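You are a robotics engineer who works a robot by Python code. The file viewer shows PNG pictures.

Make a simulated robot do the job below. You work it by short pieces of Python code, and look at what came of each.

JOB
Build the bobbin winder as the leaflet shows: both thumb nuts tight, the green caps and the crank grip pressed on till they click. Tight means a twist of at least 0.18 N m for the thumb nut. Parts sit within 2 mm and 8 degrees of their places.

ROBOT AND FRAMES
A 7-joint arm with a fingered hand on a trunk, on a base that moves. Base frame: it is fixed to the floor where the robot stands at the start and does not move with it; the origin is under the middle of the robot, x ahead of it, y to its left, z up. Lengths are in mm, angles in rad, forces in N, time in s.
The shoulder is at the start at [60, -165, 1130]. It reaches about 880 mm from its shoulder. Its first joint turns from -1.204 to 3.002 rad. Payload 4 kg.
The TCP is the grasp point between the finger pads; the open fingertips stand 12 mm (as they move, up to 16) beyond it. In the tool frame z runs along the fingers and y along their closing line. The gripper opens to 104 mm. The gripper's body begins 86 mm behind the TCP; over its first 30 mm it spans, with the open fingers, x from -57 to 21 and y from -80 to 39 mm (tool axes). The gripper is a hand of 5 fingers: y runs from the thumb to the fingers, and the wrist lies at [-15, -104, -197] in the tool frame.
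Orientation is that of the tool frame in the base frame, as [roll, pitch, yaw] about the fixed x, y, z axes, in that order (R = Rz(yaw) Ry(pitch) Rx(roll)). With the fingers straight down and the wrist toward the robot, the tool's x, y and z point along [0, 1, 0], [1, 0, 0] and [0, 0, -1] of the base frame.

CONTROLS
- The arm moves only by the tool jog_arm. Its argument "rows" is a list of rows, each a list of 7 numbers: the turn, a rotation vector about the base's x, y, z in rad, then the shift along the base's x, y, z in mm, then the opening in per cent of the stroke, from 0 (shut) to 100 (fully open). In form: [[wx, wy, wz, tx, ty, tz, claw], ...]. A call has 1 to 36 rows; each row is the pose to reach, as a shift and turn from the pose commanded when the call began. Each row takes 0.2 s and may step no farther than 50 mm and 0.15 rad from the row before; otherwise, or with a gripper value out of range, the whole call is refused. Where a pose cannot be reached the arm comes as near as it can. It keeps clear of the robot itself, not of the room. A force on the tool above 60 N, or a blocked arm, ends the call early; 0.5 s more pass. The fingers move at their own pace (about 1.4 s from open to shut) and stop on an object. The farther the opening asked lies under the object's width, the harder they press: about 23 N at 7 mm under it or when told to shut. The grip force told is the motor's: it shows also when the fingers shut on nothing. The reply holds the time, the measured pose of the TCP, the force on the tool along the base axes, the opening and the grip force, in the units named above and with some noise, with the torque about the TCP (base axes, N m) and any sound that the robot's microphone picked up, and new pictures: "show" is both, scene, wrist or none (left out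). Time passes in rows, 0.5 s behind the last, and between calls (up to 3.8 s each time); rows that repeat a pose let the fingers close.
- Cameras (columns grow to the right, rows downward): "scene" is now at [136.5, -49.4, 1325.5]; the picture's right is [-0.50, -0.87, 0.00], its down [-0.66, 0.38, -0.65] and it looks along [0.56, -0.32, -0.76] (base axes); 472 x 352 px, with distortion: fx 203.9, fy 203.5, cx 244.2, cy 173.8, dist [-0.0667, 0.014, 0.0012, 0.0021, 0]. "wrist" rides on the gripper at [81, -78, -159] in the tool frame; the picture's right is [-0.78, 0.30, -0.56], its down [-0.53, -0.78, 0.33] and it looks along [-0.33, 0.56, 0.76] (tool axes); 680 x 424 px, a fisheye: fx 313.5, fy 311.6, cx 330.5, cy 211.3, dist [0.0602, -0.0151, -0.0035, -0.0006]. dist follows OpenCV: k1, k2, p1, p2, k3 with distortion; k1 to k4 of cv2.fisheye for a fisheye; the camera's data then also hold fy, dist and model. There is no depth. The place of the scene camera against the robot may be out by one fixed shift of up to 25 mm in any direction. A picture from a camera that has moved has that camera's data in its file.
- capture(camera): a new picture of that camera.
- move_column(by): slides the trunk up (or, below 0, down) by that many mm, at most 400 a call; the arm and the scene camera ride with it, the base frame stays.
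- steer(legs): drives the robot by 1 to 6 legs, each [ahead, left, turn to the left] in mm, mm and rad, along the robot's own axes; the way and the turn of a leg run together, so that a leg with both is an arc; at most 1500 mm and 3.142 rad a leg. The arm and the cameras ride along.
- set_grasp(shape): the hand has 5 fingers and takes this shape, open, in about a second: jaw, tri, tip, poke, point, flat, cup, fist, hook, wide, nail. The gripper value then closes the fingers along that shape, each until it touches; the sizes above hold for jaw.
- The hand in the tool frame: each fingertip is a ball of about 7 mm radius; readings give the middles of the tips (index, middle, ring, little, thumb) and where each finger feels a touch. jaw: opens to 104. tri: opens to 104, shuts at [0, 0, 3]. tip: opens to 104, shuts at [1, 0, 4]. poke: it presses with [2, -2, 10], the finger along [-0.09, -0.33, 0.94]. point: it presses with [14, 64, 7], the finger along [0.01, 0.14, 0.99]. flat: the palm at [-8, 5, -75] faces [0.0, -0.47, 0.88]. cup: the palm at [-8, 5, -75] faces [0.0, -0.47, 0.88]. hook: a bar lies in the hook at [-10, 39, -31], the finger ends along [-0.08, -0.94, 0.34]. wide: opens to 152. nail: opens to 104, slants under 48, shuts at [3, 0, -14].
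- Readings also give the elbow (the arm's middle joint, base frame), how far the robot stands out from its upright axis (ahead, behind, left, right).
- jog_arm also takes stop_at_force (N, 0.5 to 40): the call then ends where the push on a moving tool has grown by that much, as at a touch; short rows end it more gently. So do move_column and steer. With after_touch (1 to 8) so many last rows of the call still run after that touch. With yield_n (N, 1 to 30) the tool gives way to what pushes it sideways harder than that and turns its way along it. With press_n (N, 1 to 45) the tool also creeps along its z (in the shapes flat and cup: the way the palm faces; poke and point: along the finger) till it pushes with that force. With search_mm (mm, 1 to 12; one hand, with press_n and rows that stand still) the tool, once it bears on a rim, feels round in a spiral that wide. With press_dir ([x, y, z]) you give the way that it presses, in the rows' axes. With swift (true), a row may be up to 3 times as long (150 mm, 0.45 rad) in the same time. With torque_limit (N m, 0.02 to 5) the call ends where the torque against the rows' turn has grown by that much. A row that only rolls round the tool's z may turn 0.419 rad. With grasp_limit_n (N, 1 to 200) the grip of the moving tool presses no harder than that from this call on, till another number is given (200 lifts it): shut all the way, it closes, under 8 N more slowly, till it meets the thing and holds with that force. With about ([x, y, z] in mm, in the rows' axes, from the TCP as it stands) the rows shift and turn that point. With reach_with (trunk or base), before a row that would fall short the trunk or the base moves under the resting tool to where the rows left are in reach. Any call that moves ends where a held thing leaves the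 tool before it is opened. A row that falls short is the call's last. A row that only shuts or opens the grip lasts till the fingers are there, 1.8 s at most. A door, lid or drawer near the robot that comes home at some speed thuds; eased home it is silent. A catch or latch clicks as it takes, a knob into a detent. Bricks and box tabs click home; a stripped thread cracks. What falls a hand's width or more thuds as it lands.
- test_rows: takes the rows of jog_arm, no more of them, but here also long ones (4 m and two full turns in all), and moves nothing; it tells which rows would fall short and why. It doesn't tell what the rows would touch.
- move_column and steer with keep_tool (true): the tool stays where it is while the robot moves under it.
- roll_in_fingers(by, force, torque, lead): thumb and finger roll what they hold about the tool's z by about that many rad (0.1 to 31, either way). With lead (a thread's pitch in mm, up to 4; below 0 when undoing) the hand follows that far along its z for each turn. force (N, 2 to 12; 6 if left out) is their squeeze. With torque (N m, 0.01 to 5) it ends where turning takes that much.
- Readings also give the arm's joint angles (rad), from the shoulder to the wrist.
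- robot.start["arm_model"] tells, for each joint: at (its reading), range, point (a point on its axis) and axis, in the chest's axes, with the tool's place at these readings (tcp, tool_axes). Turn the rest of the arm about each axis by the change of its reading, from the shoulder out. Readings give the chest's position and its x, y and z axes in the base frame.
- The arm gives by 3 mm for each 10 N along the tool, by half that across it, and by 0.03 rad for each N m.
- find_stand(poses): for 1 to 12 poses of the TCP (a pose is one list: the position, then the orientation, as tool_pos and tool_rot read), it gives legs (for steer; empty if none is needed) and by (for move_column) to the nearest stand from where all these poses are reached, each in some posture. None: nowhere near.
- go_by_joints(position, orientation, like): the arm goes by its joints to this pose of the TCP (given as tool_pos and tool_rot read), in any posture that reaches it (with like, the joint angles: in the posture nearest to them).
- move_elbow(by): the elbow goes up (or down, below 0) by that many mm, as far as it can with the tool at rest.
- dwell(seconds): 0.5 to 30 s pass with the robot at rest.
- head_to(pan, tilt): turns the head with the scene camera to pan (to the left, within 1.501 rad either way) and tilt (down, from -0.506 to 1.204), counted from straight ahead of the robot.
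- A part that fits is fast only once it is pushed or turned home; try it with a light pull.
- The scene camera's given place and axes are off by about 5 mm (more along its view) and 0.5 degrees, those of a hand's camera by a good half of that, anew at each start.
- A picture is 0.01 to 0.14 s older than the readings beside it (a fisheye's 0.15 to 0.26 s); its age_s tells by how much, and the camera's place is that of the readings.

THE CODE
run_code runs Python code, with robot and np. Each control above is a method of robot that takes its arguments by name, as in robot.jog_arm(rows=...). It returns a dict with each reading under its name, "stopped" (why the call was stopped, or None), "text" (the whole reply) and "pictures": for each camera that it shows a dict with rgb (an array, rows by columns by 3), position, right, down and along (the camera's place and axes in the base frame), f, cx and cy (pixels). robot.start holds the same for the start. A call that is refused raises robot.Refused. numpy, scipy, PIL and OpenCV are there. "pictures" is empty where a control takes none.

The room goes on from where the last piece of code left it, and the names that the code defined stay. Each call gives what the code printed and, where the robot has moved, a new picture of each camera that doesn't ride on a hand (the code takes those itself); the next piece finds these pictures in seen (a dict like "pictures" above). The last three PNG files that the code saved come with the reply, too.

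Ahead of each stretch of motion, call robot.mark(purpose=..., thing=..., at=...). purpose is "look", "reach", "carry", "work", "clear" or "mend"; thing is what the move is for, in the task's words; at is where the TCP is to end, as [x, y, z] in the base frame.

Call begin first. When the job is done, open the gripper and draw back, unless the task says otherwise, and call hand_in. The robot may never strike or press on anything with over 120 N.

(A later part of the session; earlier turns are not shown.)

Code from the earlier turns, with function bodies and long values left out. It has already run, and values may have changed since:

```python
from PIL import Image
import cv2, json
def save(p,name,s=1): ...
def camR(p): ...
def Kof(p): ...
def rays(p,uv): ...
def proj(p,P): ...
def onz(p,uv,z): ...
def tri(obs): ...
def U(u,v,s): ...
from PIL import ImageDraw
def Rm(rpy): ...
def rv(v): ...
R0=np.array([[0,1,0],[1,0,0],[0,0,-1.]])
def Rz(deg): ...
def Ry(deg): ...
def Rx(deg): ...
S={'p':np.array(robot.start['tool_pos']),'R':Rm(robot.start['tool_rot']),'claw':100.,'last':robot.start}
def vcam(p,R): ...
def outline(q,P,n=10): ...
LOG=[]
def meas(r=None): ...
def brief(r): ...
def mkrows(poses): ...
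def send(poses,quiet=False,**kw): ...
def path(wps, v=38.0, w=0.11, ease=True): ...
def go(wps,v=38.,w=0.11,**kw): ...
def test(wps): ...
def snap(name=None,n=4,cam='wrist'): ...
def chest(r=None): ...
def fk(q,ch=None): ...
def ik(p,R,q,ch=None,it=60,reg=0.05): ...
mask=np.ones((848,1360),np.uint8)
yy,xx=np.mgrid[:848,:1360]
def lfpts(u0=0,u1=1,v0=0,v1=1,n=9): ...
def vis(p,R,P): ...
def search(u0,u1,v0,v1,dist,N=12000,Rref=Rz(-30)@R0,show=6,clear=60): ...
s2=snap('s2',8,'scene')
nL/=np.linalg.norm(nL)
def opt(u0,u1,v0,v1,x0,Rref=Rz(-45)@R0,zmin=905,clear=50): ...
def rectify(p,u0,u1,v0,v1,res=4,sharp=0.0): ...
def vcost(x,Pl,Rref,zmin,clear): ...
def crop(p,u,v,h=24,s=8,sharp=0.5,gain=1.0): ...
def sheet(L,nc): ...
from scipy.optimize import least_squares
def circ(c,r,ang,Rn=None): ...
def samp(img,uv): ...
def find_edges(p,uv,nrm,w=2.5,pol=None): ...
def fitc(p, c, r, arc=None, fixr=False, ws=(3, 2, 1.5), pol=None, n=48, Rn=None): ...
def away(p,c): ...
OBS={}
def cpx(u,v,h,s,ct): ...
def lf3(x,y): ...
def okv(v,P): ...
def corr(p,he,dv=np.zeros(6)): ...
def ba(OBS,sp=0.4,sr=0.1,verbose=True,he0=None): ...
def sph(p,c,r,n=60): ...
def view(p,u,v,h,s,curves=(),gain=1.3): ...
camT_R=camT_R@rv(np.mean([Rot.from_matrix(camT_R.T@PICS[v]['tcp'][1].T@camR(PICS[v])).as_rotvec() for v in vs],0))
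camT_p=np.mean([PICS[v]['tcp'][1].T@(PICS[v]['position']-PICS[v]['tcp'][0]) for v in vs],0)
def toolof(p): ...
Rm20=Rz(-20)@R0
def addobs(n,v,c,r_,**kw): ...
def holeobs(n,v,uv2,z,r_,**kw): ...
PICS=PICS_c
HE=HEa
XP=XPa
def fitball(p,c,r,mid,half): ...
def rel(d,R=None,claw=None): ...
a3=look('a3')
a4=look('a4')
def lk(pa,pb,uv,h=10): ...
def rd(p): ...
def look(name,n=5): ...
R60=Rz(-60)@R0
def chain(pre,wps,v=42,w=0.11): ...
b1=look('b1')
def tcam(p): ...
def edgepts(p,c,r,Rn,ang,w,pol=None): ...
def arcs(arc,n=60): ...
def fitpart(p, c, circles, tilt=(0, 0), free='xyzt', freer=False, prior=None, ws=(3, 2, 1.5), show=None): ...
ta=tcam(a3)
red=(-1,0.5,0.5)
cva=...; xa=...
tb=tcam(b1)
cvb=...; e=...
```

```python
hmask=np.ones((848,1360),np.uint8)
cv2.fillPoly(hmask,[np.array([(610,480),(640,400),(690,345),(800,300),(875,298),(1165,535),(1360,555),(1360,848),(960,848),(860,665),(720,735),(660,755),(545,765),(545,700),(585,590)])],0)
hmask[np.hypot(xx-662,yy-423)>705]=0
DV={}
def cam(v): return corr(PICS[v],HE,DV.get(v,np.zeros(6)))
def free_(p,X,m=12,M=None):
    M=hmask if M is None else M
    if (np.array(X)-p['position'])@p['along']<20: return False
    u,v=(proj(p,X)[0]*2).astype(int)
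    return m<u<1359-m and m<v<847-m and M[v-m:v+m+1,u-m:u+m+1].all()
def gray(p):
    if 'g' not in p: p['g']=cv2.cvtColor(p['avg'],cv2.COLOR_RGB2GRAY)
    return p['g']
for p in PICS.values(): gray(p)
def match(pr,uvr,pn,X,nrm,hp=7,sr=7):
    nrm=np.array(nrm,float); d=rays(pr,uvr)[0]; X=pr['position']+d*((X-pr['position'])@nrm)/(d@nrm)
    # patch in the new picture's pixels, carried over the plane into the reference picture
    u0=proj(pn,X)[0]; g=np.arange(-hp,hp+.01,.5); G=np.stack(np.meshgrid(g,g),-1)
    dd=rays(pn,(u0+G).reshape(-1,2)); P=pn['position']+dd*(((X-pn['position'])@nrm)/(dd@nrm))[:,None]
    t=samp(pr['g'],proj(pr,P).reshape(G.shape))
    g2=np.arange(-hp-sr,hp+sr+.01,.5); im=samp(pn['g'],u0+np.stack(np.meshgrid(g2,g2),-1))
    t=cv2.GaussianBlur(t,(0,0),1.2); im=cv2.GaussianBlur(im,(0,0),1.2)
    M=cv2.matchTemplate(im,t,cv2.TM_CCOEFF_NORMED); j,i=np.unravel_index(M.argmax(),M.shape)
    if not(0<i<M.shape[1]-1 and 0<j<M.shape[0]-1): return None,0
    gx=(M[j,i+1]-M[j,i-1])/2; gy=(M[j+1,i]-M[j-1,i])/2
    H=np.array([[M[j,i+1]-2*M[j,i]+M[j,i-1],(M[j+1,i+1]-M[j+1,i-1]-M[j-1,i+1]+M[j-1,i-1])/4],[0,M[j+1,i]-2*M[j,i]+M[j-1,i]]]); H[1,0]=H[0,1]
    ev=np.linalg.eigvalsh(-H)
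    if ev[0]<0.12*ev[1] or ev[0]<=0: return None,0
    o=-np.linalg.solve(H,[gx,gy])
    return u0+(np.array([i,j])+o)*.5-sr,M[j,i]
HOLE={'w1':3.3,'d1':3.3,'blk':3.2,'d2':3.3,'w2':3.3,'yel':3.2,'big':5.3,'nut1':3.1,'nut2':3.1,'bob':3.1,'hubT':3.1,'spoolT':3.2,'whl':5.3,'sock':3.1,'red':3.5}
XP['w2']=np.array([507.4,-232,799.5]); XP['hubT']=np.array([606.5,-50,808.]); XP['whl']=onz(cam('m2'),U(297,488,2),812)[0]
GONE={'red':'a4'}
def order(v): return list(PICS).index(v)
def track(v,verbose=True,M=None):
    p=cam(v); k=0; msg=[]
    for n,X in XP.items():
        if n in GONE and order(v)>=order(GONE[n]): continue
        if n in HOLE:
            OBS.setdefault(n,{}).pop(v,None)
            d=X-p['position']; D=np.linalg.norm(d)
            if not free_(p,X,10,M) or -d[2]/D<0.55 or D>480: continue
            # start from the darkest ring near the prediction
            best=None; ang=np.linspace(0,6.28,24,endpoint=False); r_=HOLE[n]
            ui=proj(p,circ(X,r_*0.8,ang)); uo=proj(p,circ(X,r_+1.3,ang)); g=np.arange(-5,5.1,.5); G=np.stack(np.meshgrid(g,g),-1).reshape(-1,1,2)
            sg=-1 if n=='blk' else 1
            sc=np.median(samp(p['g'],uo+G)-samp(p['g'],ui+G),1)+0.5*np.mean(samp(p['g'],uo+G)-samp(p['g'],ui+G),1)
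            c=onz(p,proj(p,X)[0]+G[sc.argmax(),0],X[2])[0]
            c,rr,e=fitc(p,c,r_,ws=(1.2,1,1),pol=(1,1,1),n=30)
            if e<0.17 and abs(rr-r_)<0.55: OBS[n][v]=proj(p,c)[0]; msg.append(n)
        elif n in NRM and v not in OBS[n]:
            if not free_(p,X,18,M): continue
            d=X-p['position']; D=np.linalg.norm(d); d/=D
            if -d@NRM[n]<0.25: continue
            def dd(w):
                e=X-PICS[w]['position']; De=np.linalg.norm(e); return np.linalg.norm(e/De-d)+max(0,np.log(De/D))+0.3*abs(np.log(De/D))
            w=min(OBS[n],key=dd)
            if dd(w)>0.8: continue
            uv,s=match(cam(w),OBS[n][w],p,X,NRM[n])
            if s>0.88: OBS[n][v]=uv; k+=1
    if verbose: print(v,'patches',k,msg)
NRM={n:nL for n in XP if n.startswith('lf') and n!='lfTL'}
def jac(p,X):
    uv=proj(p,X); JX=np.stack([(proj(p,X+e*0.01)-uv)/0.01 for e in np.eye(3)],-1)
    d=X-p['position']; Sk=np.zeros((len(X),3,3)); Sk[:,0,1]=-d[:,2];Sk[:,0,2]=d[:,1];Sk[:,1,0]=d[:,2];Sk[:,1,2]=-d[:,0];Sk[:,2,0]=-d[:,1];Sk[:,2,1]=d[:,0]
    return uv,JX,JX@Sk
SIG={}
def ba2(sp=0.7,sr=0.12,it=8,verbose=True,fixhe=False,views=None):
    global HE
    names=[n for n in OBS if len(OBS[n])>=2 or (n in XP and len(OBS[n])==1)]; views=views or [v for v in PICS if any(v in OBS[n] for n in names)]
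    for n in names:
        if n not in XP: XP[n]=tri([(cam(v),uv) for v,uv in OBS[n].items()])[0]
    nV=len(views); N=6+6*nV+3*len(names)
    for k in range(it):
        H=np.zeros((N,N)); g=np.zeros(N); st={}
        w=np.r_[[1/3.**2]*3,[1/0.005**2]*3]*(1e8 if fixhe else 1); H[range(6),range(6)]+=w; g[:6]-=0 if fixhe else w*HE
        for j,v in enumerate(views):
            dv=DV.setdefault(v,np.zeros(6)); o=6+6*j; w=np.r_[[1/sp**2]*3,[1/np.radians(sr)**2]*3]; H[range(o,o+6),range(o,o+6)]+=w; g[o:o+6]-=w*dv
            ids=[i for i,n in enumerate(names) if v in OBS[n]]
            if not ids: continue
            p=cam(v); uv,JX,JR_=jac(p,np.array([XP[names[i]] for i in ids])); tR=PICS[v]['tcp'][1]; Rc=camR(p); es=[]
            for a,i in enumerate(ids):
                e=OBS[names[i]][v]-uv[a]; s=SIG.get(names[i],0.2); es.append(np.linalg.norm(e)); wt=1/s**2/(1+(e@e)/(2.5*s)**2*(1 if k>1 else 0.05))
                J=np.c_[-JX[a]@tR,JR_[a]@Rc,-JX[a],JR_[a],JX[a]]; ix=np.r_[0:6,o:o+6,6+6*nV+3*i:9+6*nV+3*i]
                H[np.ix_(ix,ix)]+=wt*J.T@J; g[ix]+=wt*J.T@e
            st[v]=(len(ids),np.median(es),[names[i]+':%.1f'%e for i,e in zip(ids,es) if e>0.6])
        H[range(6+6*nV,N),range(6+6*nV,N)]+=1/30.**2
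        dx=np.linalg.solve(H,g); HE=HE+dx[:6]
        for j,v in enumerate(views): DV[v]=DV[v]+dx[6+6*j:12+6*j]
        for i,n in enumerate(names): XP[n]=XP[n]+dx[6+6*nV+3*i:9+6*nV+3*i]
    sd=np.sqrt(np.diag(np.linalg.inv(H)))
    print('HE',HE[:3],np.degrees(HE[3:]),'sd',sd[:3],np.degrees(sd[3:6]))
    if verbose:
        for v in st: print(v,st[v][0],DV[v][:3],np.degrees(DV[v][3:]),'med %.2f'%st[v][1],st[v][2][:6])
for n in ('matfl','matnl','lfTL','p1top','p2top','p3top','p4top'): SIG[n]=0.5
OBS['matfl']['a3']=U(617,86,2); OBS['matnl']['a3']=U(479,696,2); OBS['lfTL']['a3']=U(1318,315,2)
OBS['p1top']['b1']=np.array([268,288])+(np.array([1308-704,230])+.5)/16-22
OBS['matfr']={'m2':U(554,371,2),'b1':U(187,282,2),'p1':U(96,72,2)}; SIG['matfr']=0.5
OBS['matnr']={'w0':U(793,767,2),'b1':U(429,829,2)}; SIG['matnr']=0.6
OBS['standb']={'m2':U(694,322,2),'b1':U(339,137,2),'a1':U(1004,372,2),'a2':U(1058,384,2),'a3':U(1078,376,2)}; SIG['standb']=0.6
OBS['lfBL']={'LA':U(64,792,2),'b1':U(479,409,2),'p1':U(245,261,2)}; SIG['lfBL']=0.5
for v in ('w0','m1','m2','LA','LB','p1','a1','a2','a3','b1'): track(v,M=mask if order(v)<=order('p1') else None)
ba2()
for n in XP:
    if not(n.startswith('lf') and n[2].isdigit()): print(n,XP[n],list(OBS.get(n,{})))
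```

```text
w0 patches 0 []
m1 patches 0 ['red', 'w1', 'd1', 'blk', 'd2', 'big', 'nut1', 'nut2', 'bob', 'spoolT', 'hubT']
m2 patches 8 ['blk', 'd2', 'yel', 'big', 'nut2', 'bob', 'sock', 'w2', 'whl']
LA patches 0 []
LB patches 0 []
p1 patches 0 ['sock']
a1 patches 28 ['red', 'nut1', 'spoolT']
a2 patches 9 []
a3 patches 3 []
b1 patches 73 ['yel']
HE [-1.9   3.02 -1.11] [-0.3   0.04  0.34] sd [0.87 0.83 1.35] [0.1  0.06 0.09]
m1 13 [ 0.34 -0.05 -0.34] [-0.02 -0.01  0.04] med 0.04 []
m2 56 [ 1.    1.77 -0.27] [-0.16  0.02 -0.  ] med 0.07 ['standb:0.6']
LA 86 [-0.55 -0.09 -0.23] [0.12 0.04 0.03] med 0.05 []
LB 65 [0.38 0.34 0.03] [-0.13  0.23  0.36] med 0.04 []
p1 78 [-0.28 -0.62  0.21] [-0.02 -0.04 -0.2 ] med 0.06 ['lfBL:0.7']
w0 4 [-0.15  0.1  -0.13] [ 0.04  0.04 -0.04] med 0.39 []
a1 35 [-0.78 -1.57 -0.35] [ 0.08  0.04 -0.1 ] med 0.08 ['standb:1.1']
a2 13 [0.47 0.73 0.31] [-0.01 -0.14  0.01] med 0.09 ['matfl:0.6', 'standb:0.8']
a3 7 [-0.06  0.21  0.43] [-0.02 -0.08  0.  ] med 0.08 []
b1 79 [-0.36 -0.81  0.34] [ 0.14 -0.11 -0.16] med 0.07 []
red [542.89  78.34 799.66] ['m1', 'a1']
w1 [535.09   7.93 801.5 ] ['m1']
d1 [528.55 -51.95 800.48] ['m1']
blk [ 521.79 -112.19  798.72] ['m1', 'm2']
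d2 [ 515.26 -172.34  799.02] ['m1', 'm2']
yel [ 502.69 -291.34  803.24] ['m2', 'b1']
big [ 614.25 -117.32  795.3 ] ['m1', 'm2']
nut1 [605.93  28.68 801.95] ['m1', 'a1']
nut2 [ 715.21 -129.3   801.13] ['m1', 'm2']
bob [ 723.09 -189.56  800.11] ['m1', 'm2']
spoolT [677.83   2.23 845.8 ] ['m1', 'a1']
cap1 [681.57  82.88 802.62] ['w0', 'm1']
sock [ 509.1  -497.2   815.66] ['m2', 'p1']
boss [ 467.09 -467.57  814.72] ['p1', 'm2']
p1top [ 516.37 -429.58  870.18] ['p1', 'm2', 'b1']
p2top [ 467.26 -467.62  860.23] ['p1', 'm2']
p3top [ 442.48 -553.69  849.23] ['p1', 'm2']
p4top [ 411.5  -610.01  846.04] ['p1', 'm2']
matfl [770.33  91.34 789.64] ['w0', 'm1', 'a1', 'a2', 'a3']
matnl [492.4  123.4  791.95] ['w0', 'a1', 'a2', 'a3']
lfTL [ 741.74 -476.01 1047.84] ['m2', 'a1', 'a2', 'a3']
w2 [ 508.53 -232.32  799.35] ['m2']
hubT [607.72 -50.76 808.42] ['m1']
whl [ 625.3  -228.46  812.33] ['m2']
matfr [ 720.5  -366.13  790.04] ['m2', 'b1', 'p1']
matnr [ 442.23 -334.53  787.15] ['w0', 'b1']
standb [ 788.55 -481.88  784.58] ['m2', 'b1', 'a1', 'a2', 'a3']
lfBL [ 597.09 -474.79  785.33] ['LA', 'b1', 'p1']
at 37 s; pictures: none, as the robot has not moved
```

```python
def holefit(p,X,r_,sr=5,pol=(1,1,1)):
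    ang=np.linspace(0,6.28,24,endpoint=False)
    ui=proj(p,circ(X,r_*0.8,ang)); uo=proj(p,circ(X,r_+1.3,ang)); g=np.arange(-sr,sr+.1,.5); G=np.stack(np.meshgrid(g,g),-1).reshape(-1,1,2)
    I=p['avg']@np.array(pol,np.float32); df=samp(I,uo+G)-samp(I,ui+G)
    sc=np.percentile(df,25,axis=1)+0.5*df.mean(1)
    c=onz(p,proj(p,X)[0]+G[sc.argmax(),0],X[2])[0]
    return fitc(p,c,r_,ws=(1.2,1,1),pol=pol,n=30)
POL={'red':(1,0,0),'whl':(1,0,0),'nut1':(1,1,0),'nut2':(1,1,0),'hubT':(1,1,0),'yel':(1,1,0)}
T=[]
for v in ('w0','m1','m2','p1','a1','a2','a3','b1'):
    p=cam(v); M=mask if order(v)<=order('p1') else hmask
    for n in HOLE:
        X=XP[n]
        if n in GONE and order(v)>=order(GONE[n]): continue
        d=X-p['position']; D=np.linalg.norm(d)
        if not (free_(p,X,8,M) or n=='red') or -d[2]/D<0.3 or D>560 or not free_(p,X,8,np.ones_like(M)): continue
        c,rr,e=holefit(p,X,HOLE[n],pol=POL.get(n,(1,1,1))); uv=proj(p,c)[0]
        im=Image.fromarray(view(p,*uv,10,7,[(proj(p,circ(c,rr,np.linspace(0,6.28,12))),'cyan')])); ImageDraw.Draw(im).text((2,2),f'{n} {v} {rr:.1f} {e:.2f}',fill='white'); T.append(np.array(im))
        if e<0.25 and abs(rr-HOLE[n])<0.8: OBS[n][v]=uv
Image.fromarray(sheet(T,10)).save('d.png')
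ba2()
for n in XP:
    if not(n.startswith('lf') and n[2].isdigit()): print(n,XP[n],list(OBS.get(n,{})))
```

```text
HE [-1.86  2.54 -0.98] [-0.34  0.02  0.26] sd [0.86 0.8  1.34] [0.09 0.06 0.08]
m1 13 [ 0.07 -0.04 -0.22] [-0.01 -0.01 -0.04] med 0.05 []
m2 56 [ 0.87  2.11 -0.18] [-0.13  0.04  0.04] med 0.07 []
LA 86 [-0.49  0.01 -0.09] [0.14 0.04 0.07] med 0.05 []
LB 65 [ 0.37  0.25 -0.13] [-0.15  0.26  0.37] med 0.04 []
p1 78 [-0.18 -0.66  0.31] [-0.01 -0.04 -0.18] med 0.06 ['matfr:0.6', 'lfBL:0.7']
w0 6 [-0.22 -0.18  0.05] [-0.03  0.03 -0.02] med 0.17 ['matnl:1.2']
a1 35 [-0.74 -2.76 -0.26] [ 0.11  0.06 -0.09] med 0.08 ['standb:0.9']
a2 15 [0.85 1.11 0.01] [-0.01 -0.14 -0.04] med 0.09 ['standb:0.8']
a3 11 [0.01 0.91 0.13] [-0.01 -0.12 -0.04] med 0.17 []
b1 79 [-0.54 -0.74  0.38] [ 0.13 -0.09 -0.13] med 0.08 []
red [541.76  77.77 801.13] ['m1', 'a1', 'a2', 'a3']
w1 [534.04   7.84 800.73] ['m1', 'w0']
d1 [527.44 -52.12 800.52] ['m1']
blk [ 520.68 -111.96  799.94] ['m1', 'm2']
d2 [ 514.23 -171.89  800.27] ['m1', 'm2']
yel [ 501.75 -290.75  803.  ] ['m2', 'b1']
big [ 612.72 -117.02  796.68] ['m1', 'm2']
nut1 [604.63  28.4  802.73] ['m1', 'a1', 'w0']
nut2 [ 713.   -128.9   802.77] ['m1', 'm2', 'a3']
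bob [ 720.79 -188.82  801.76] ['m1', 'm2', 'a3']
spoolT [676.32   1.98 846.22] ['m1', 'a1', 'a2', 'a3']
cap1 [679.88  82.28 803.62] ['w0', 'm1']
sock [ 508.47 -496.72  815.46] ['m2', 'p1']
boss [ 466.42 -467.13  814.58] ['p1', 'm2']
p1top [ 515.75 -429.09  869.98] ['p1', 'm2', 'b1']
p2top [ 466.65 -467.2   860.12] ['p1', 'm2']
p3top [ 441.97 -553.3   849.14] ['p1', 'm2']
p4top [ 411.06 -609.65  845.99] ['p1', 'm2']
matfl [770.52  91.37 788.29] ['w0', 'm1', 'a1', 'a2', 'a3']
matnl [491.84 122.35 785.86] ['w0', 'a1', 'a2', 'a3']
lfTL [ 741.68 -475.41 1047.27] ['m2', 'a1', 'a2', 'a3']
w2 [ 507.5  -231.68  799.48] ['m2']
hubT [606.65 -50.96 808.18] ['m1']
whl [ 624.3  -227.64  812.06] ['m2']
matfr [ 719.78 -365.28  789.43] ['m2', 'b1', 'p1']
matnr [ 442.06 -333.99  789.42] ['w0', 'b1']
standb [ 787.89 -480.87  784.03] ['m2', 'b1', 'a1', 'a2', 'a3']
lfBL [ 596.45 -474.18  784.91] ['LA', 'b1', 'p1']
at 37 s; pictures: d.png
```

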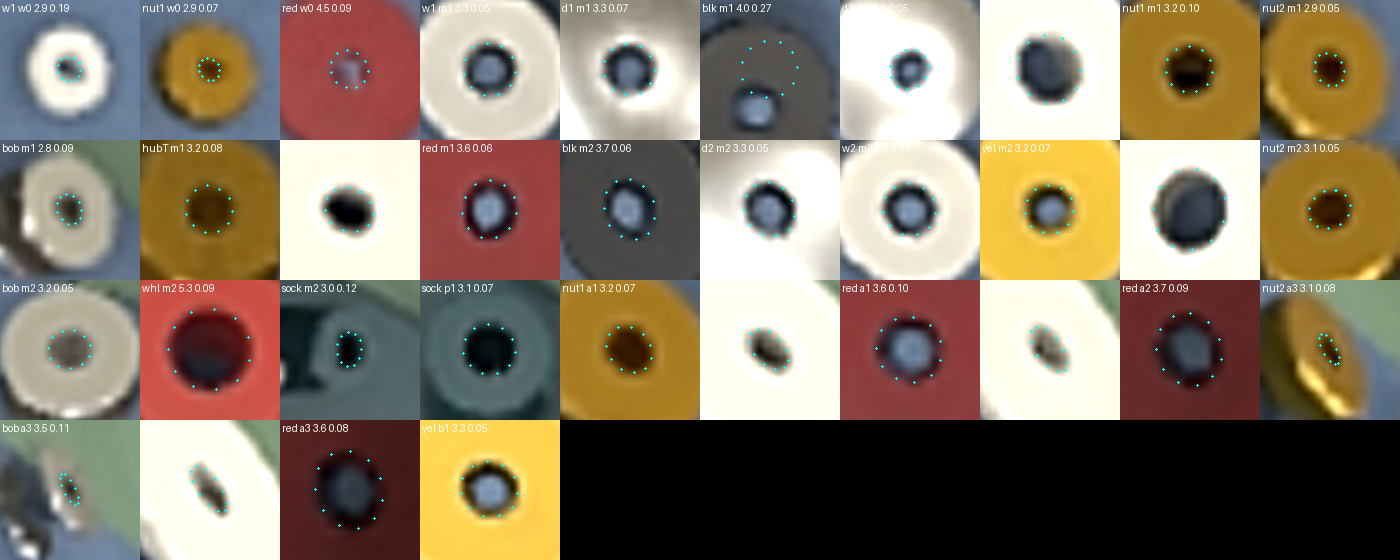

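```python
def tpose(v):
    t,R=PICS[v]['tv']; dv=DV.get(v,np.zeros(6)); C=cam(v); R=camR(C)@(camT_R@rv(HE[3:6])).T
    return C['position']-R@(camT_p+HE[:3]),R
t,R=tpose('a3'); print('red in a3 tool',R.T@(XP['red']-t))
ta=tcam(PICS['a3']); tb=tcam(PICS['b1'])
z3=(R.T@(XP['red']-t))[2]
for pol in (None,(-1,0,0),(0,1,1)):
    xa,e,cva=fitpart(ta,R.T@(XP['red']-t),[(0,21,[(50,235)],pol),(0,3.5,[(0,359)],(1,0,0)),(3,21,[(-85,0)],None)],free='xy',freer=True); print(xa,e)
c,rr,e=fitc(tb,[-3.5,-2.5,6.5],3.5,pol=(1,-.3,-.3),ws=(1.5,1,1),Rn=rv([-.22,0,0])); print('hole',c,rr,e)
uvh=proj(tb,c)[0]
for z in (4,6,8): print(onz(tb,uvh,z))
xb,e,cvb=fitpart(tb,c,[(0,21,[(40,58),(85,100),(130,215)],(0,1,1)),(0,3.54,[(0,359)],(1,-.3,-.3)),(3,21,[(-45,30)],(0,1,1))],tilt=(-.22,0),free='xyt',freer=True,ws=(2.5,2,1.5)); print(xb,np.degrees(xb[3:5]),e)
t,R=tpose('b1'); print('tool',t,'cmd',S['p'],'tip in tool',R.T@(XP['p1top']-t))
cb=cam('b1'); print('base ray',onz(cb,np.array([268,288])+(np.array([778-704,395])+.5)/16-22,800))
print('base p1',onz(cam('p1'),cpx(300,390,30,8,(122,365)),800))
```

```text
red in a3 tool [-1.48  0.79  3.73]
[-1.49  0.71  3.73  0.    0.   20.46  3.56 21.16] 0.17718591752775398
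[-1.43  0.83  3.73  0.    0.   20.    3.56 21.2 ] 0.3640105768720444
[-1.48  0.71  3.73  0.    0.   20.49  3.56 21.16] 0.18918440118977475
hole [-3.58 -2.13  6.5 ] 3.419960780397721 0.15692251052104658
[[-2.34 -3.24  4.  ]]
[[-3.33 -2.35  6.  ]]
[[-4.33 -1.47  8.  ]]
[-3.55 -2.11  6.5  -0.27 -0.08 20.2   3.37 21.59] [-15.25  -4.81] 0.2239926021914456
tool [ 514.26 -429.22  922.73] cmd [ 517. -429.  922.] tip in tool [ 1.54  0.53 52.75]
base ray [[ 516.09 -428.39  800.  ]]
base p1 [[ 516.11 -429.06  800.  ]]
at 37 s; pictures: none, as the robot has not moved
```

```python
POST={1:np.array([516.0,-429.0,870.]),2:np.array([466.6,-467.2,860.]),3:np.array([442,-553.3,849.]),4:np.array([411,-609.6,846.])}
def aim(v,pt_tool,target,Rdes):
    # command that brings a point of the tool to a place, corrected by what picture v showed
    t,R=tpose(v); cp,cR=PICS[v]['cmd']
    return np.array(target,float)-Rdes@np.array(pt_tool,float)+(cp-t), (cR@R.T)@Rdes
def where(v,pt_tool):
    t,R=tpose(v); return t+R@np.array(pt_tool,float)
Rd=R60@rv([0.2,0.04,0]); hb=np.array([-3.3,-2.3,6.])+rv([-.22,-.05,0])@[0,0,3]
pc,Rc=aim('b1',hb,POST[1]+[0,0,4],Rd)
r=go([(pc,Rc,None)],v=14,w=0.06); print(r['fingertips'])
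b2=look('b2'); track('b2'); ba2(verbose=False); print(DV['b2'])
save(b2,'w.png',2)
print(where('b2',hb)-POST[1])
```

```text
t=38.7 pos=[ 522.2 -426.8  882.4] cmd-err=[-0.93  3.38  0.58] rotErr=[-0.18 -0.09  0.13] F=[0.3, 0.2, -0.1] T=[-0.01, 0.01, -0.01] gap=28.1 gf=7.4 stop=None | touch: [[6.2, 15.0, 4.7], [-8.0, 17.6, 5.1], -, -, [-4.7, -21.8, 11.4]] | joints allow a turn about the tool's z of: [2.094, -1.047]
[[8.6, 20.0, 3.4], [-9.0, 21.7, 3.9], [-24.3, -4.1, -65.1], [-37.1, -4.4, -70.7], [0.0, -21.1, 3.1]]
Traceback (most recent call last):
  File "code39", line 12, in <module>
    b2=look('b2'); track('b2'); ba2(verbose=False); print(DV['b2'])
                   ~~~~~^^^^^^
  File "code36", line 48, in track
    sc=np.median(samp(p['g'],uo+G)-samp(p['g'],ui+G),1)+0.5*np.mean(samp(p['g'],uo+G)-samp(p['g'],ui+G),1)
                      ~^^^^^
KeyError: 'g'
at 39 s; pictures: scene
```

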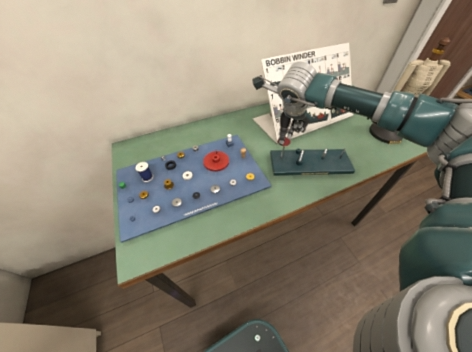

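```python
_look=look
def look(name,n=5):
    _look(name,n); gray(PICS[name]); return cam(name)
gray(PICS['b2'])
def track(v,verbose=True,M=None):
    p=cam(v); k=0; msg=[]
    for n,X in XP.items():
        if n in GONE and GONE[n] in PICS and order(v)>=order(GONE[n]): continue
        if n in HOLE:
            d=X-p['position']; D=np.linalg.norm(d)
            if not free_(p,X,8,M) or -d[2]/D<0.4 or D>450: continue
            c,rr,e=holefit(p,X,HOLE[n],sr=3.5,pol=POL.get(n,(1,1,1)))
            if e<0.2 and abs(rr-HOLE[n])<0.6: OBS.setdefault(n,{})[v]=proj(p,c)[0]; msg.append(n)
        elif n in NRM and v not in OBS[n]:
            if not free_(p,X,16,M): continue
            d=X-p['position']; D=np.linalg.norm(d); d/=D
            if -d@NRM[n]<0.25: continue
            def dd(w):
                e=X-PICS[w]['position']; De=np.linalg.norm(e); return np.linalg.norm(e/De-d)+max(0,np.log(De/D))+0.3*abs(np.log(De/D))
            w=min(OBS[n],key=dd)
            if dd(w)>(0.8 if n.startswith('lf') else 0.6): continue
            uv,s=match(cam(w),OBS[n][w],p,X,NRM[n])
            if s>0.88:
                OBS[n][v]=uv; k+=1
                if not n.startswith('lf'): msg.append(n)
    if verbose: print(v,'patches',k,msg)
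UP=np.array([0,0,1.])
def addlm(n,v,uv,z,sig=0.25,nrm=UP):
    XP[n]=onz(cam(v),uv,z)[0]; OBS[n]={v:np.array(uv,float)}; NRM[n]=nrm; SIG[n]=sig
for n in ('matfl','matnl','matfr','matnr','standb'): NRM[n]=UP
NRM['lfBL']=nL
addlm('plfl','b1',U(423,494,2),799,0.35); addlm('plnl','b1',U(449,727,2),799,0.35)
addlm('hold1','b1',U(137,404,2),792,0.35); addlm('gripT','b1',U(198,534,2),818,0.35); addlm('guideT','b1',U(90,350,2),836,0.35)
for v in ('m2','p1','b2'): track(v,M=mask if v!='b2' else None)
ba2(verbose=False); print(DV['b2'],XP['plfl'],XP['plnl'],XP['gripT'],XP['guideT'],XP['p1top'])
tb=tcam(PICS['b2']); c,rr,e=fitc(tb,[-3.3,-1.3,6],3.5,pol=(1,-.3,-.3),ws=(2,1,1),Rn=rv([-.22,0,0])); print('hole',c,rr,e)
hb=c+rv([-.22,-.05,0])@[0,0,3]
print(where('b2',hb)-POST[1])
def pline(p,k,z0=800,r=3):
    x,y,z=POST[k]; return [(proj(p,circ([x,y,z0],r,np.linspace(0,6.28,14))),'red'),(proj(p,np.linspace([x,y,z0],[x,y,z],15)),'yellow')]
Image.fromarray(np.hstack([view(cam('b2'),300,285,70,6,pline(cam('b2'),1),gain=1.6),view(cam('b1'),285,285,70,6,pline(cam('b1'),1),gain=1.6)])).save('d.png')
```

```text
m2 patches 4 ['blk', 'd2', 'yel', 'big', 'nut2', 'bob', 'sock', 'w2', 'whl', 'plnl', 'gripT', 'guideT']
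p1 patches 0 ['sock']
b2 patches 57 ['yel', 'w2', 'whl', 'matfr', 'matnr', 'standb', 'plfl', 'plnl', 'hold1', 'gripT', 'guideT']
HE [-2.16  2.68 -0.95] [-0.3   0.01  0.28] sd [0.82 0.75 1.19] [0.09 0.06 0.08]
[-0.84 -0.66  0.72 -0.   -0.   -0.  ] [ 570.88 -419.92  795.92] [ 473.93 -370.58  788.37] [ 596.66 -321.9   828.06] [ 679.43 -311.45  836.03] [ 515.87 -429.18  869.79]
hole [-3.81 -1.55  6.  ] 3.3395556211688366 0.19135788597363934
[1.2  1.3  4.57]
at 39 s; pictures: d.png
```

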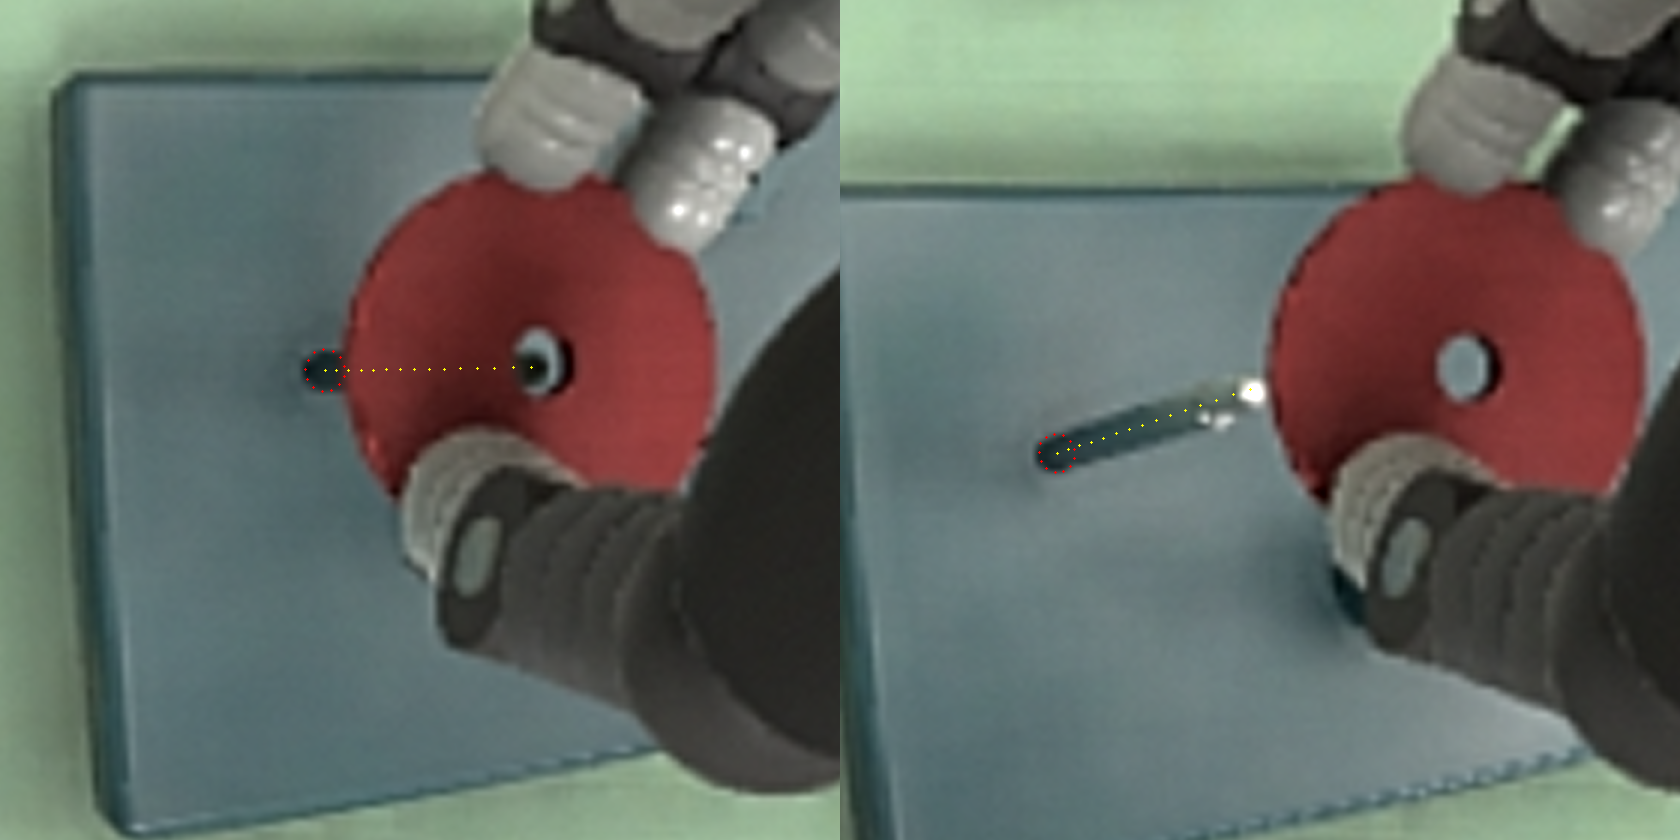

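```python
dx,dy=-1.2,-1.3
r=send([rel([dx,dy,z]) for z in (-1,-2.5,-4.5,-6.5,-9,-12,-15,-18,-21)],stop_at_force=2.5); print(r['fingertips'])
b3=look('b3'); track('b3'); ba2(verbose=False,it=4)
tb=tcam(PICS['b3']); print(where('b3',hb)-POST[1])
Image.fromarray(view(cam('b3'),320,275,70,8,pline(cam('b3'),1)[:1],gain=1.6)).save('d.png')
```

```text
t=41.2 pos=[ 519.  -428.7  861.8] cmd-err=[0. 0. 0.] rotErr=[0. 0. 0.] F=[0.1, -0.9, -0.4] T=[0.01, -0.02, 0.01] gap=25.8 gf=0.1 stop=stopped in row 9: the held thing left the tool; the commanded pose is now the measured one | joints allow a turn about the tool's z of: [2.094, -1.047] | stopped in row 9: the held thing left the tool; the commanded pose is now the measured one
[[8.0, 19.9, 3.9], [-9.3, 21.2, 4.3], [-25.3, -7.4, -56.2], [-37.8, -8.4, -61.7], [0.0, -21.1, 3.1]]
b3 patches 54 ['yel', 'matfr', 'standb', 'plfl', 'plnl', 'hold1', 'gripT', 'guideT']
HE [-1.86  2.69 -1.74] [-0.33  0.01  0.27] sd [0.8  0.72 1.13] [0.09 0.06 0.08]
[ -0.57   0.68 -17.48]
at 41 s; pictures: scene, d.png
```

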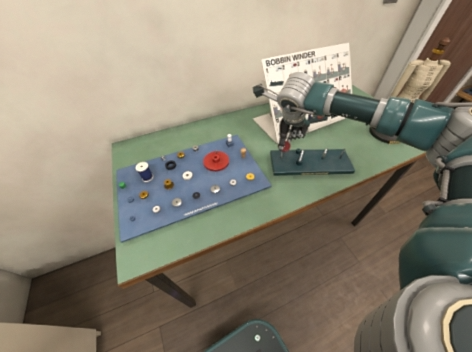

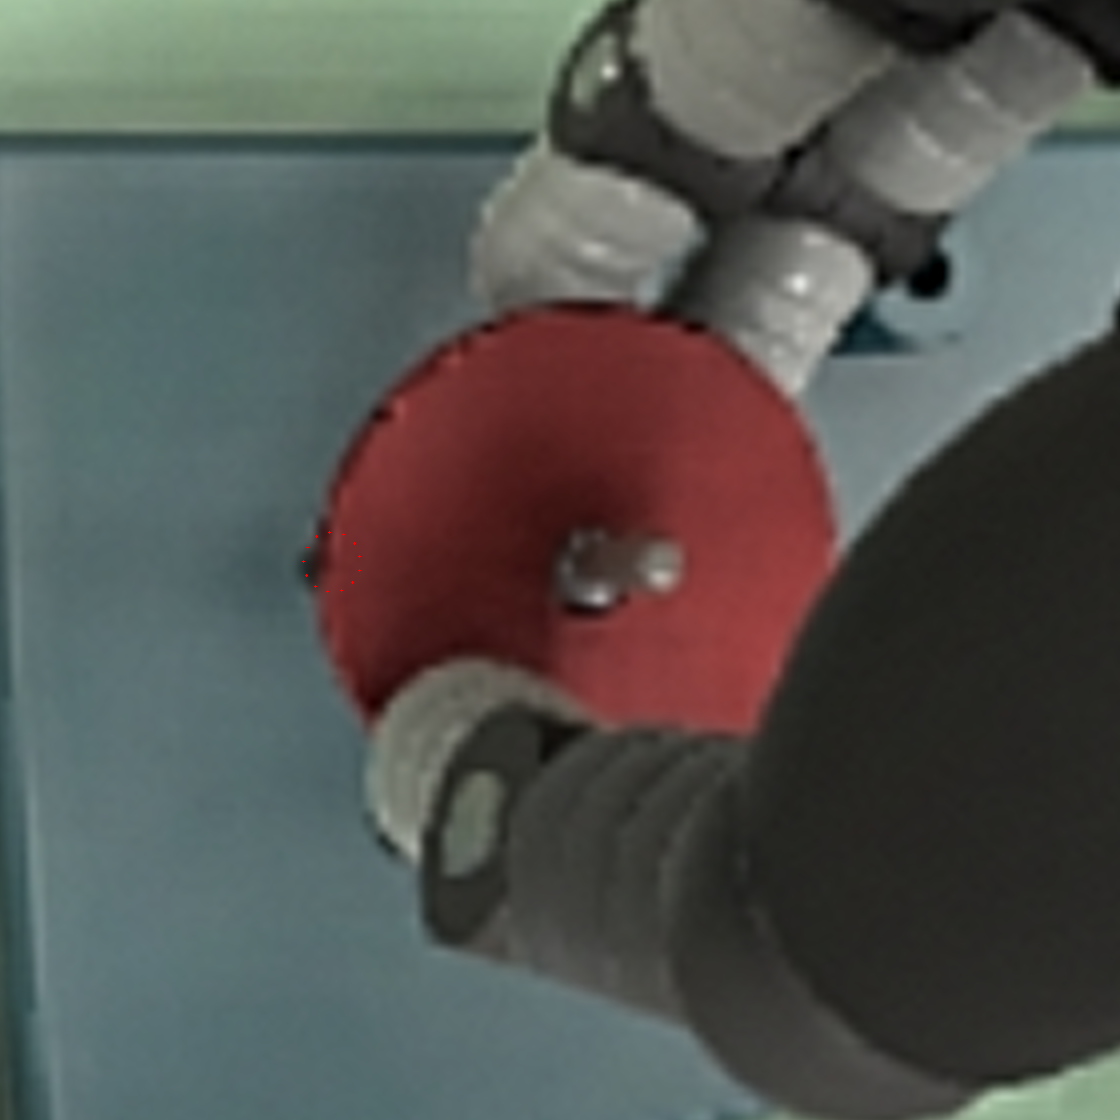

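```python
cb=cam('b3'); aw=away(cb,POST[1]); print(aw)
for t0 in ((0,0),(0.2,0),(0,0.2),(-.2,0),(0,-.2)):
    x,e,cv=fitpart(cb,POST[1]+[0,0,-10],[(0,20.5,[(aw-10,aw+100)],None),(3,21.1,[(aw+115,aw+205)],None)],tilt=t0,ws=(5,4,3,2,1.5),prior=lambda z:(z[:2]-POST[1][:2])*2); print(x,np.degrees(x[3:5]),e)
Image.fromarray(np.hstack([view(cb,322,275,40,9,cv,gain=1.6),view(cb,326,276,12,30,gain=2)])).save('d.png')
sc=snap('sc',8,'scene'); Image.fromarray(crop(sc,288,148,30,16)).save('c.png')
```

```text
-121.75550952093923
[ 516.17 -428.99  857.84   -0.35   -0.09   20.5    21.1 ] [-20.31  -5.12] 0.16339845527576408
[ 516.16 -429.    857.83   -0.36   -0.09   20.5    21.1 ] [-20.49  -5.13] 0.19372278029296033
[ 516.23 -428.99  857.84   -0.36   -0.1    20.5    21.1 ] [-20.65  -5.72] 0.1865116995050189
[ 516.18 -428.99  857.82   -0.36   -0.09   20.5    21.1 ] [-20.46  -5.29] 0.20474103297816917
[ 516.07 -429.    857.33   -0.46    0.62   20.5    21.1 ] [-26.52  35.37] 0.24679561480395004
at 41 s; pictures: d.png, c.png
```

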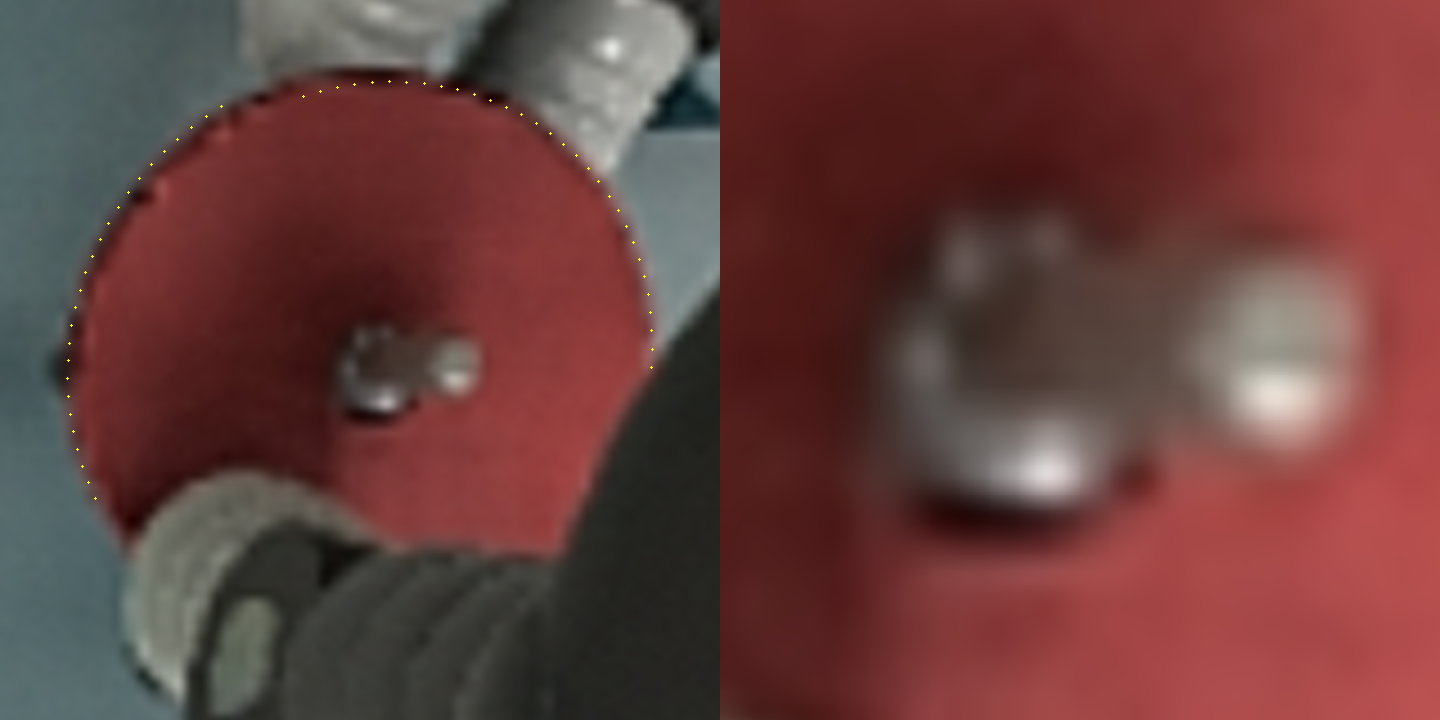

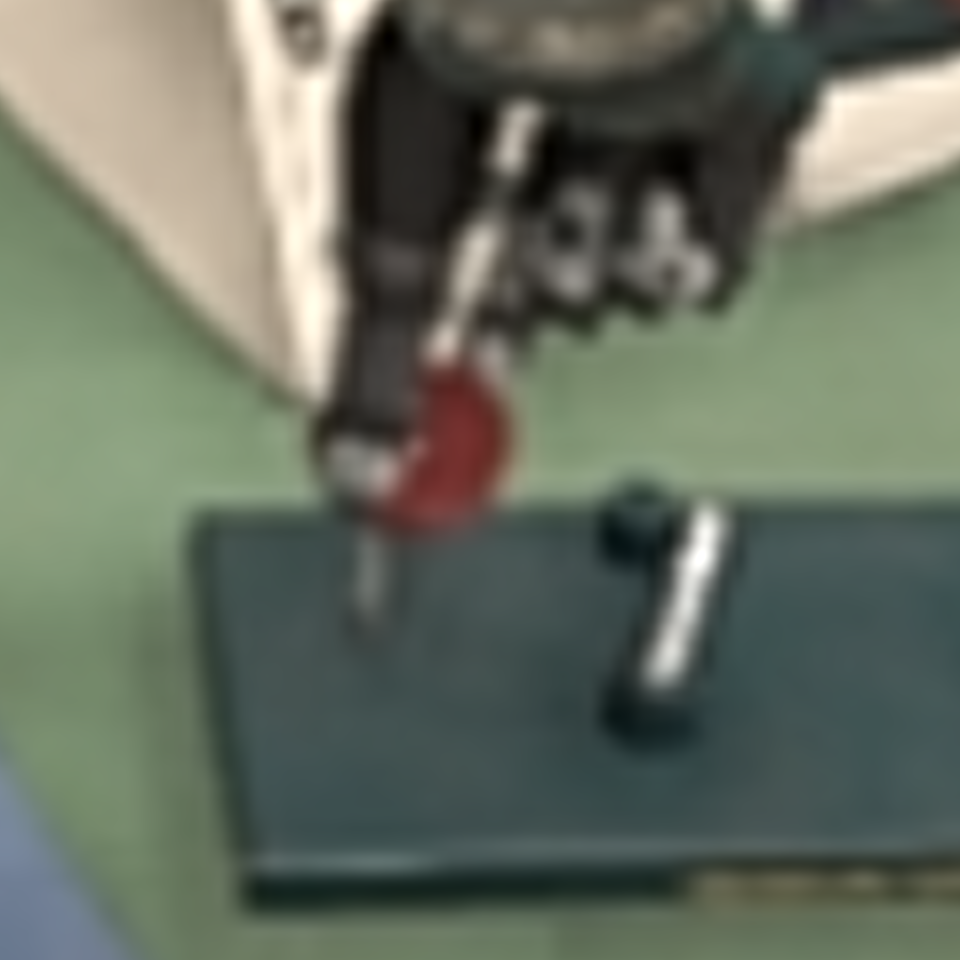

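```python
robot.mark(purpose='mend',thing='red felt disc, tilted on the spool pin',at=list(S['p']))
r=send([rel([0,0,0],claw=58.)]); print(r['fingertips'])
b4=look('b4'); track('b4'); ba2(verbose=False,it=4)
Image.fromarray(view(cam('b4'),300,275,70,8,pline(cam('b4'),1)[:1],gain=1.6)).save('d.png')
```

```text
t=42.3 pos=[ 519.  -428.8  861.9] cmd-err=[ 0.  -0.1  0.1] rotErr=[0. 0. 0.] F=[-0.3, 0.3, 0.3] T=[-0.03, 0.0, -0.04] gap=60.2 gf=0.0 stop=None | mean force: [0.0, -0.14, -0.01] | joints allow a turn about the tool's z of: [2.094, -1.047]
[[9.2, 37.5, 4.2], [-9.1, 37.5, 3.5], [-25.3, -7.4, -56.2], [-37.8, -8.4, -61.7], [0.3, -38.0, 3.1]]
b4 patches 55 ['yel', 'matfr', 'matnr', 'standb', 'plfl', 'plnl', 'hold1', 'gripT', 'guideT']
HE [-1.79  2.66 -1.86] [-0.35 -0.    0.26] sd [0.79 0.7  1.09] [0.09 0.06 0.07]
at 42 s; pictures: scene, d.png
```

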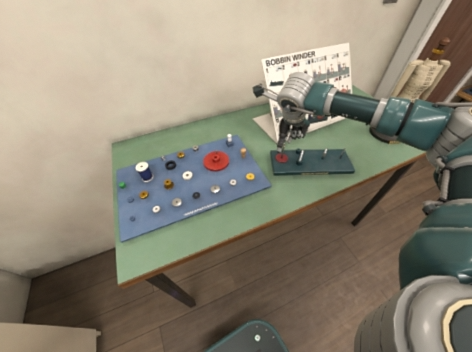

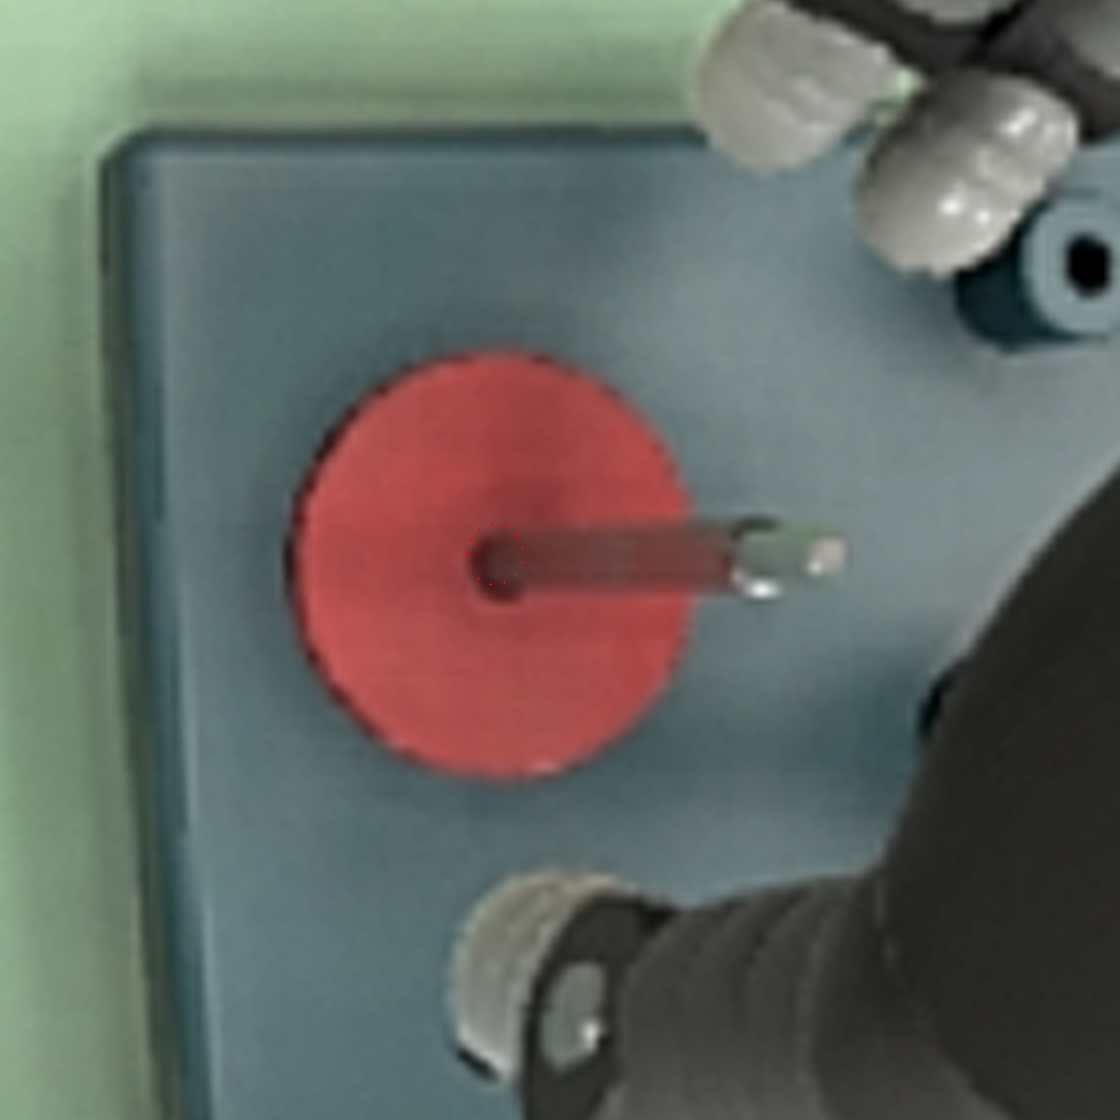

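```python
robot.mark(purpose='clear',thing='red felt disc',at=[520,-425,900])
r0=None
robot.mark(purpose='reach',thing='thread spool',at=[676,2,838])
r=go([([520,-426,895],R60@rv([0.1,0.02,0]),None),([545,-340,915],Rz(-50)@R0,None),([660,-50,900],Rz(-24)@R0,58),([677,1,872],Rm20,58)],v=44)
c1=look('c1'); track('c1'); ba2(verbose=False,it=4); save(c1,'w.png',2)
t,R=tpose('c1'); print(t,R.T@(XP['spoolT']-t),XP['spoolT'],DV['c1'])
```

```text
t=45.8 pos=[678.    1.2 873.3] cmd-err=[1.  0.2 1.3] rotErr=[ 0.3  -0.01 -0.16] F=[-0.7, 0.3, -0.7] T=[-0.02, 0.03, 0.0] gap=60.2 gf=0.0 stop=None | joints allow a turn about the tool's z of: [1.047, -1.047]
c1 patches 0 ['nut1']
HE [-1.89  2.67 -1.94] [-0.35 -0.01  0.27] sd [0.79 0.7  1.08] [0.09 0.06 0.07]
[678.06   1.82 872.54] [-0.67 -1.68 25.26] [676.27   1.94 847.28] [ 0.17  0.49 -0.18  0.   -0.   -0.  ]
at 46 s; pictures: scene, w.png
```

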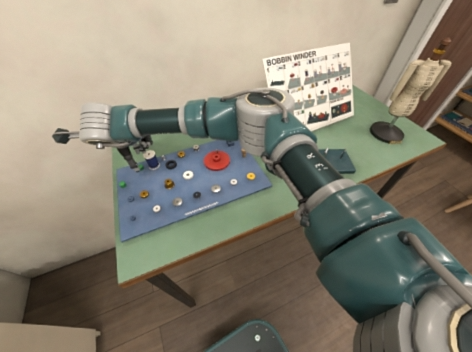

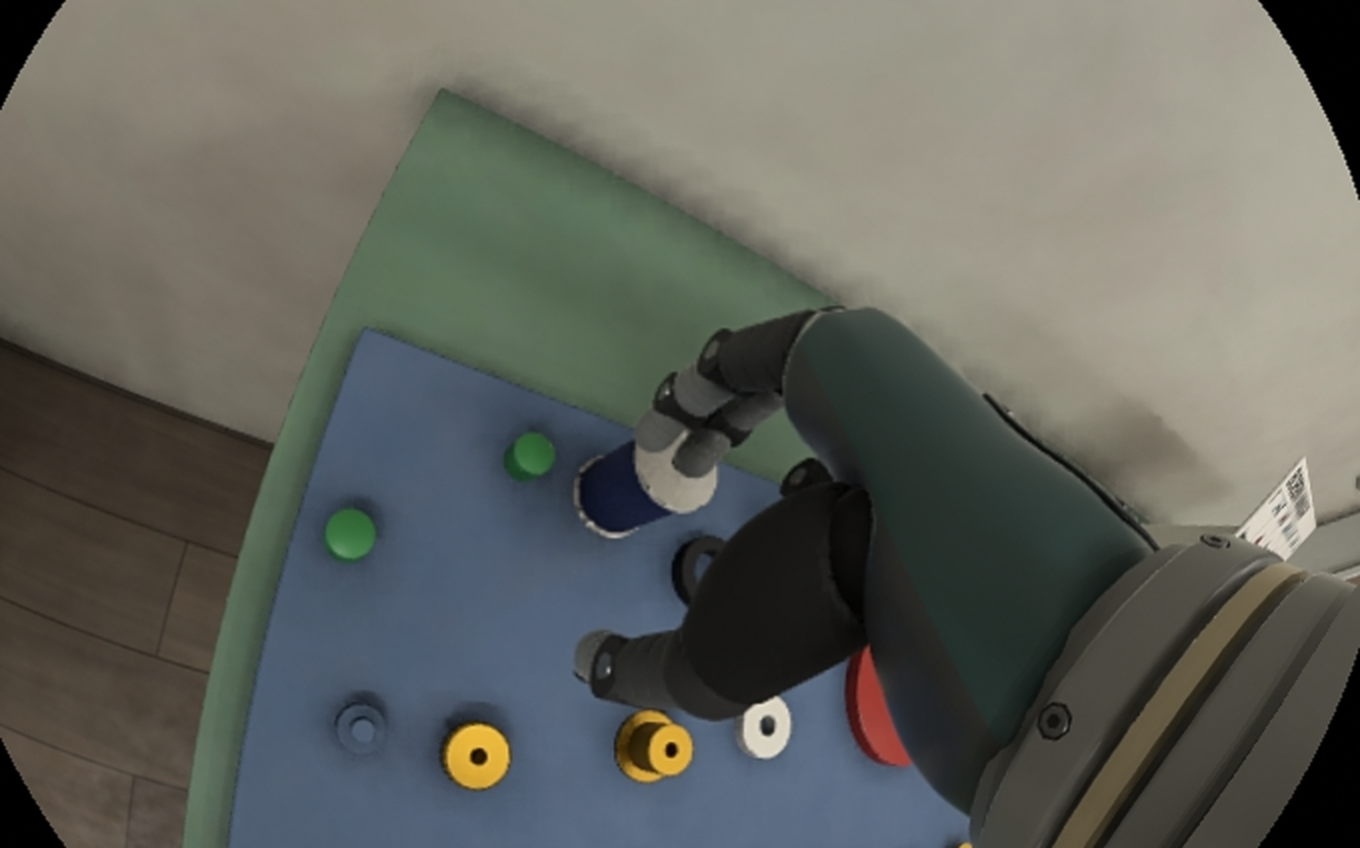

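```python
cb=cam('c1'); print(onz(cb,U(677,470,2),847),onz(cb,U(612,495,2),791),onz(cb,U(533,452,2),803),onz(cb,U(350,533,2),803))
print(proj(cb,XP['spoolT'])*2)
sc2=snap('sc2',8,'scene')
Image.fromarray(np.hstack([crop(s2,150,165,35,10),crop(sc2,150,165,35,10)])).save('c.png')
print(LOG[-1]['text']); print(onz(cam('m1'),U(429,303,2),803),onz(cam('a1'),U(608,206,2),803))
```

```text
[[714.33 -28.22 847.  ]] [[718.77 -30.67 791.  ]] [[726.44  14.13 803.  ]] [[680.03  82.1  803.  ]]
[[604.15 557.31]]
time: 45.8
tool_pos: [678.0, 1.2, 873.3]
tool_rot: [-3.14, -0.005, 1.219]
force: [-0.7, 0.3, -0.7]
torque: [-0.02, 0.03, 0.0]
finger_gap: 60.2
gripper_force: 0.0
shape: tri
fingertips: [[9.2, 37.5, 4.2], [-9.1, 37.5, 3.5], [-25.3, -7.4, -56.2], [-37.8, -8.4, -61.7], [0.3, -38.0, 3.1]]
joint angles: [1.475, 0.286, -1.581, 1.319, -2.295, 1.41, -1.679]
elbow: [388.5, -241.5, 1092.3]
joints allow a turn about the tool's z of: [1.047, -1.047]
trunk travel left (down, up): [-621.0, 289.0]
robot x, y, heading: [0.6, -0.4, -0.003]
stands out: [741.0, 240.0, 240.0, 310.0]
chest position: [3.3, -1.2, 1123.6]
chest axes: [[1.0, 0.0, -0.0034], [0.0, 1.0, 0.0015], [0.0034, -0.0015, 1.0]]
head pan, tilt: [-0.522, 0.867]
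[[727.12  14.8  803.  ]] [[724.11  15.58 803.  ]]
at 46 s; pictures: c.png
```

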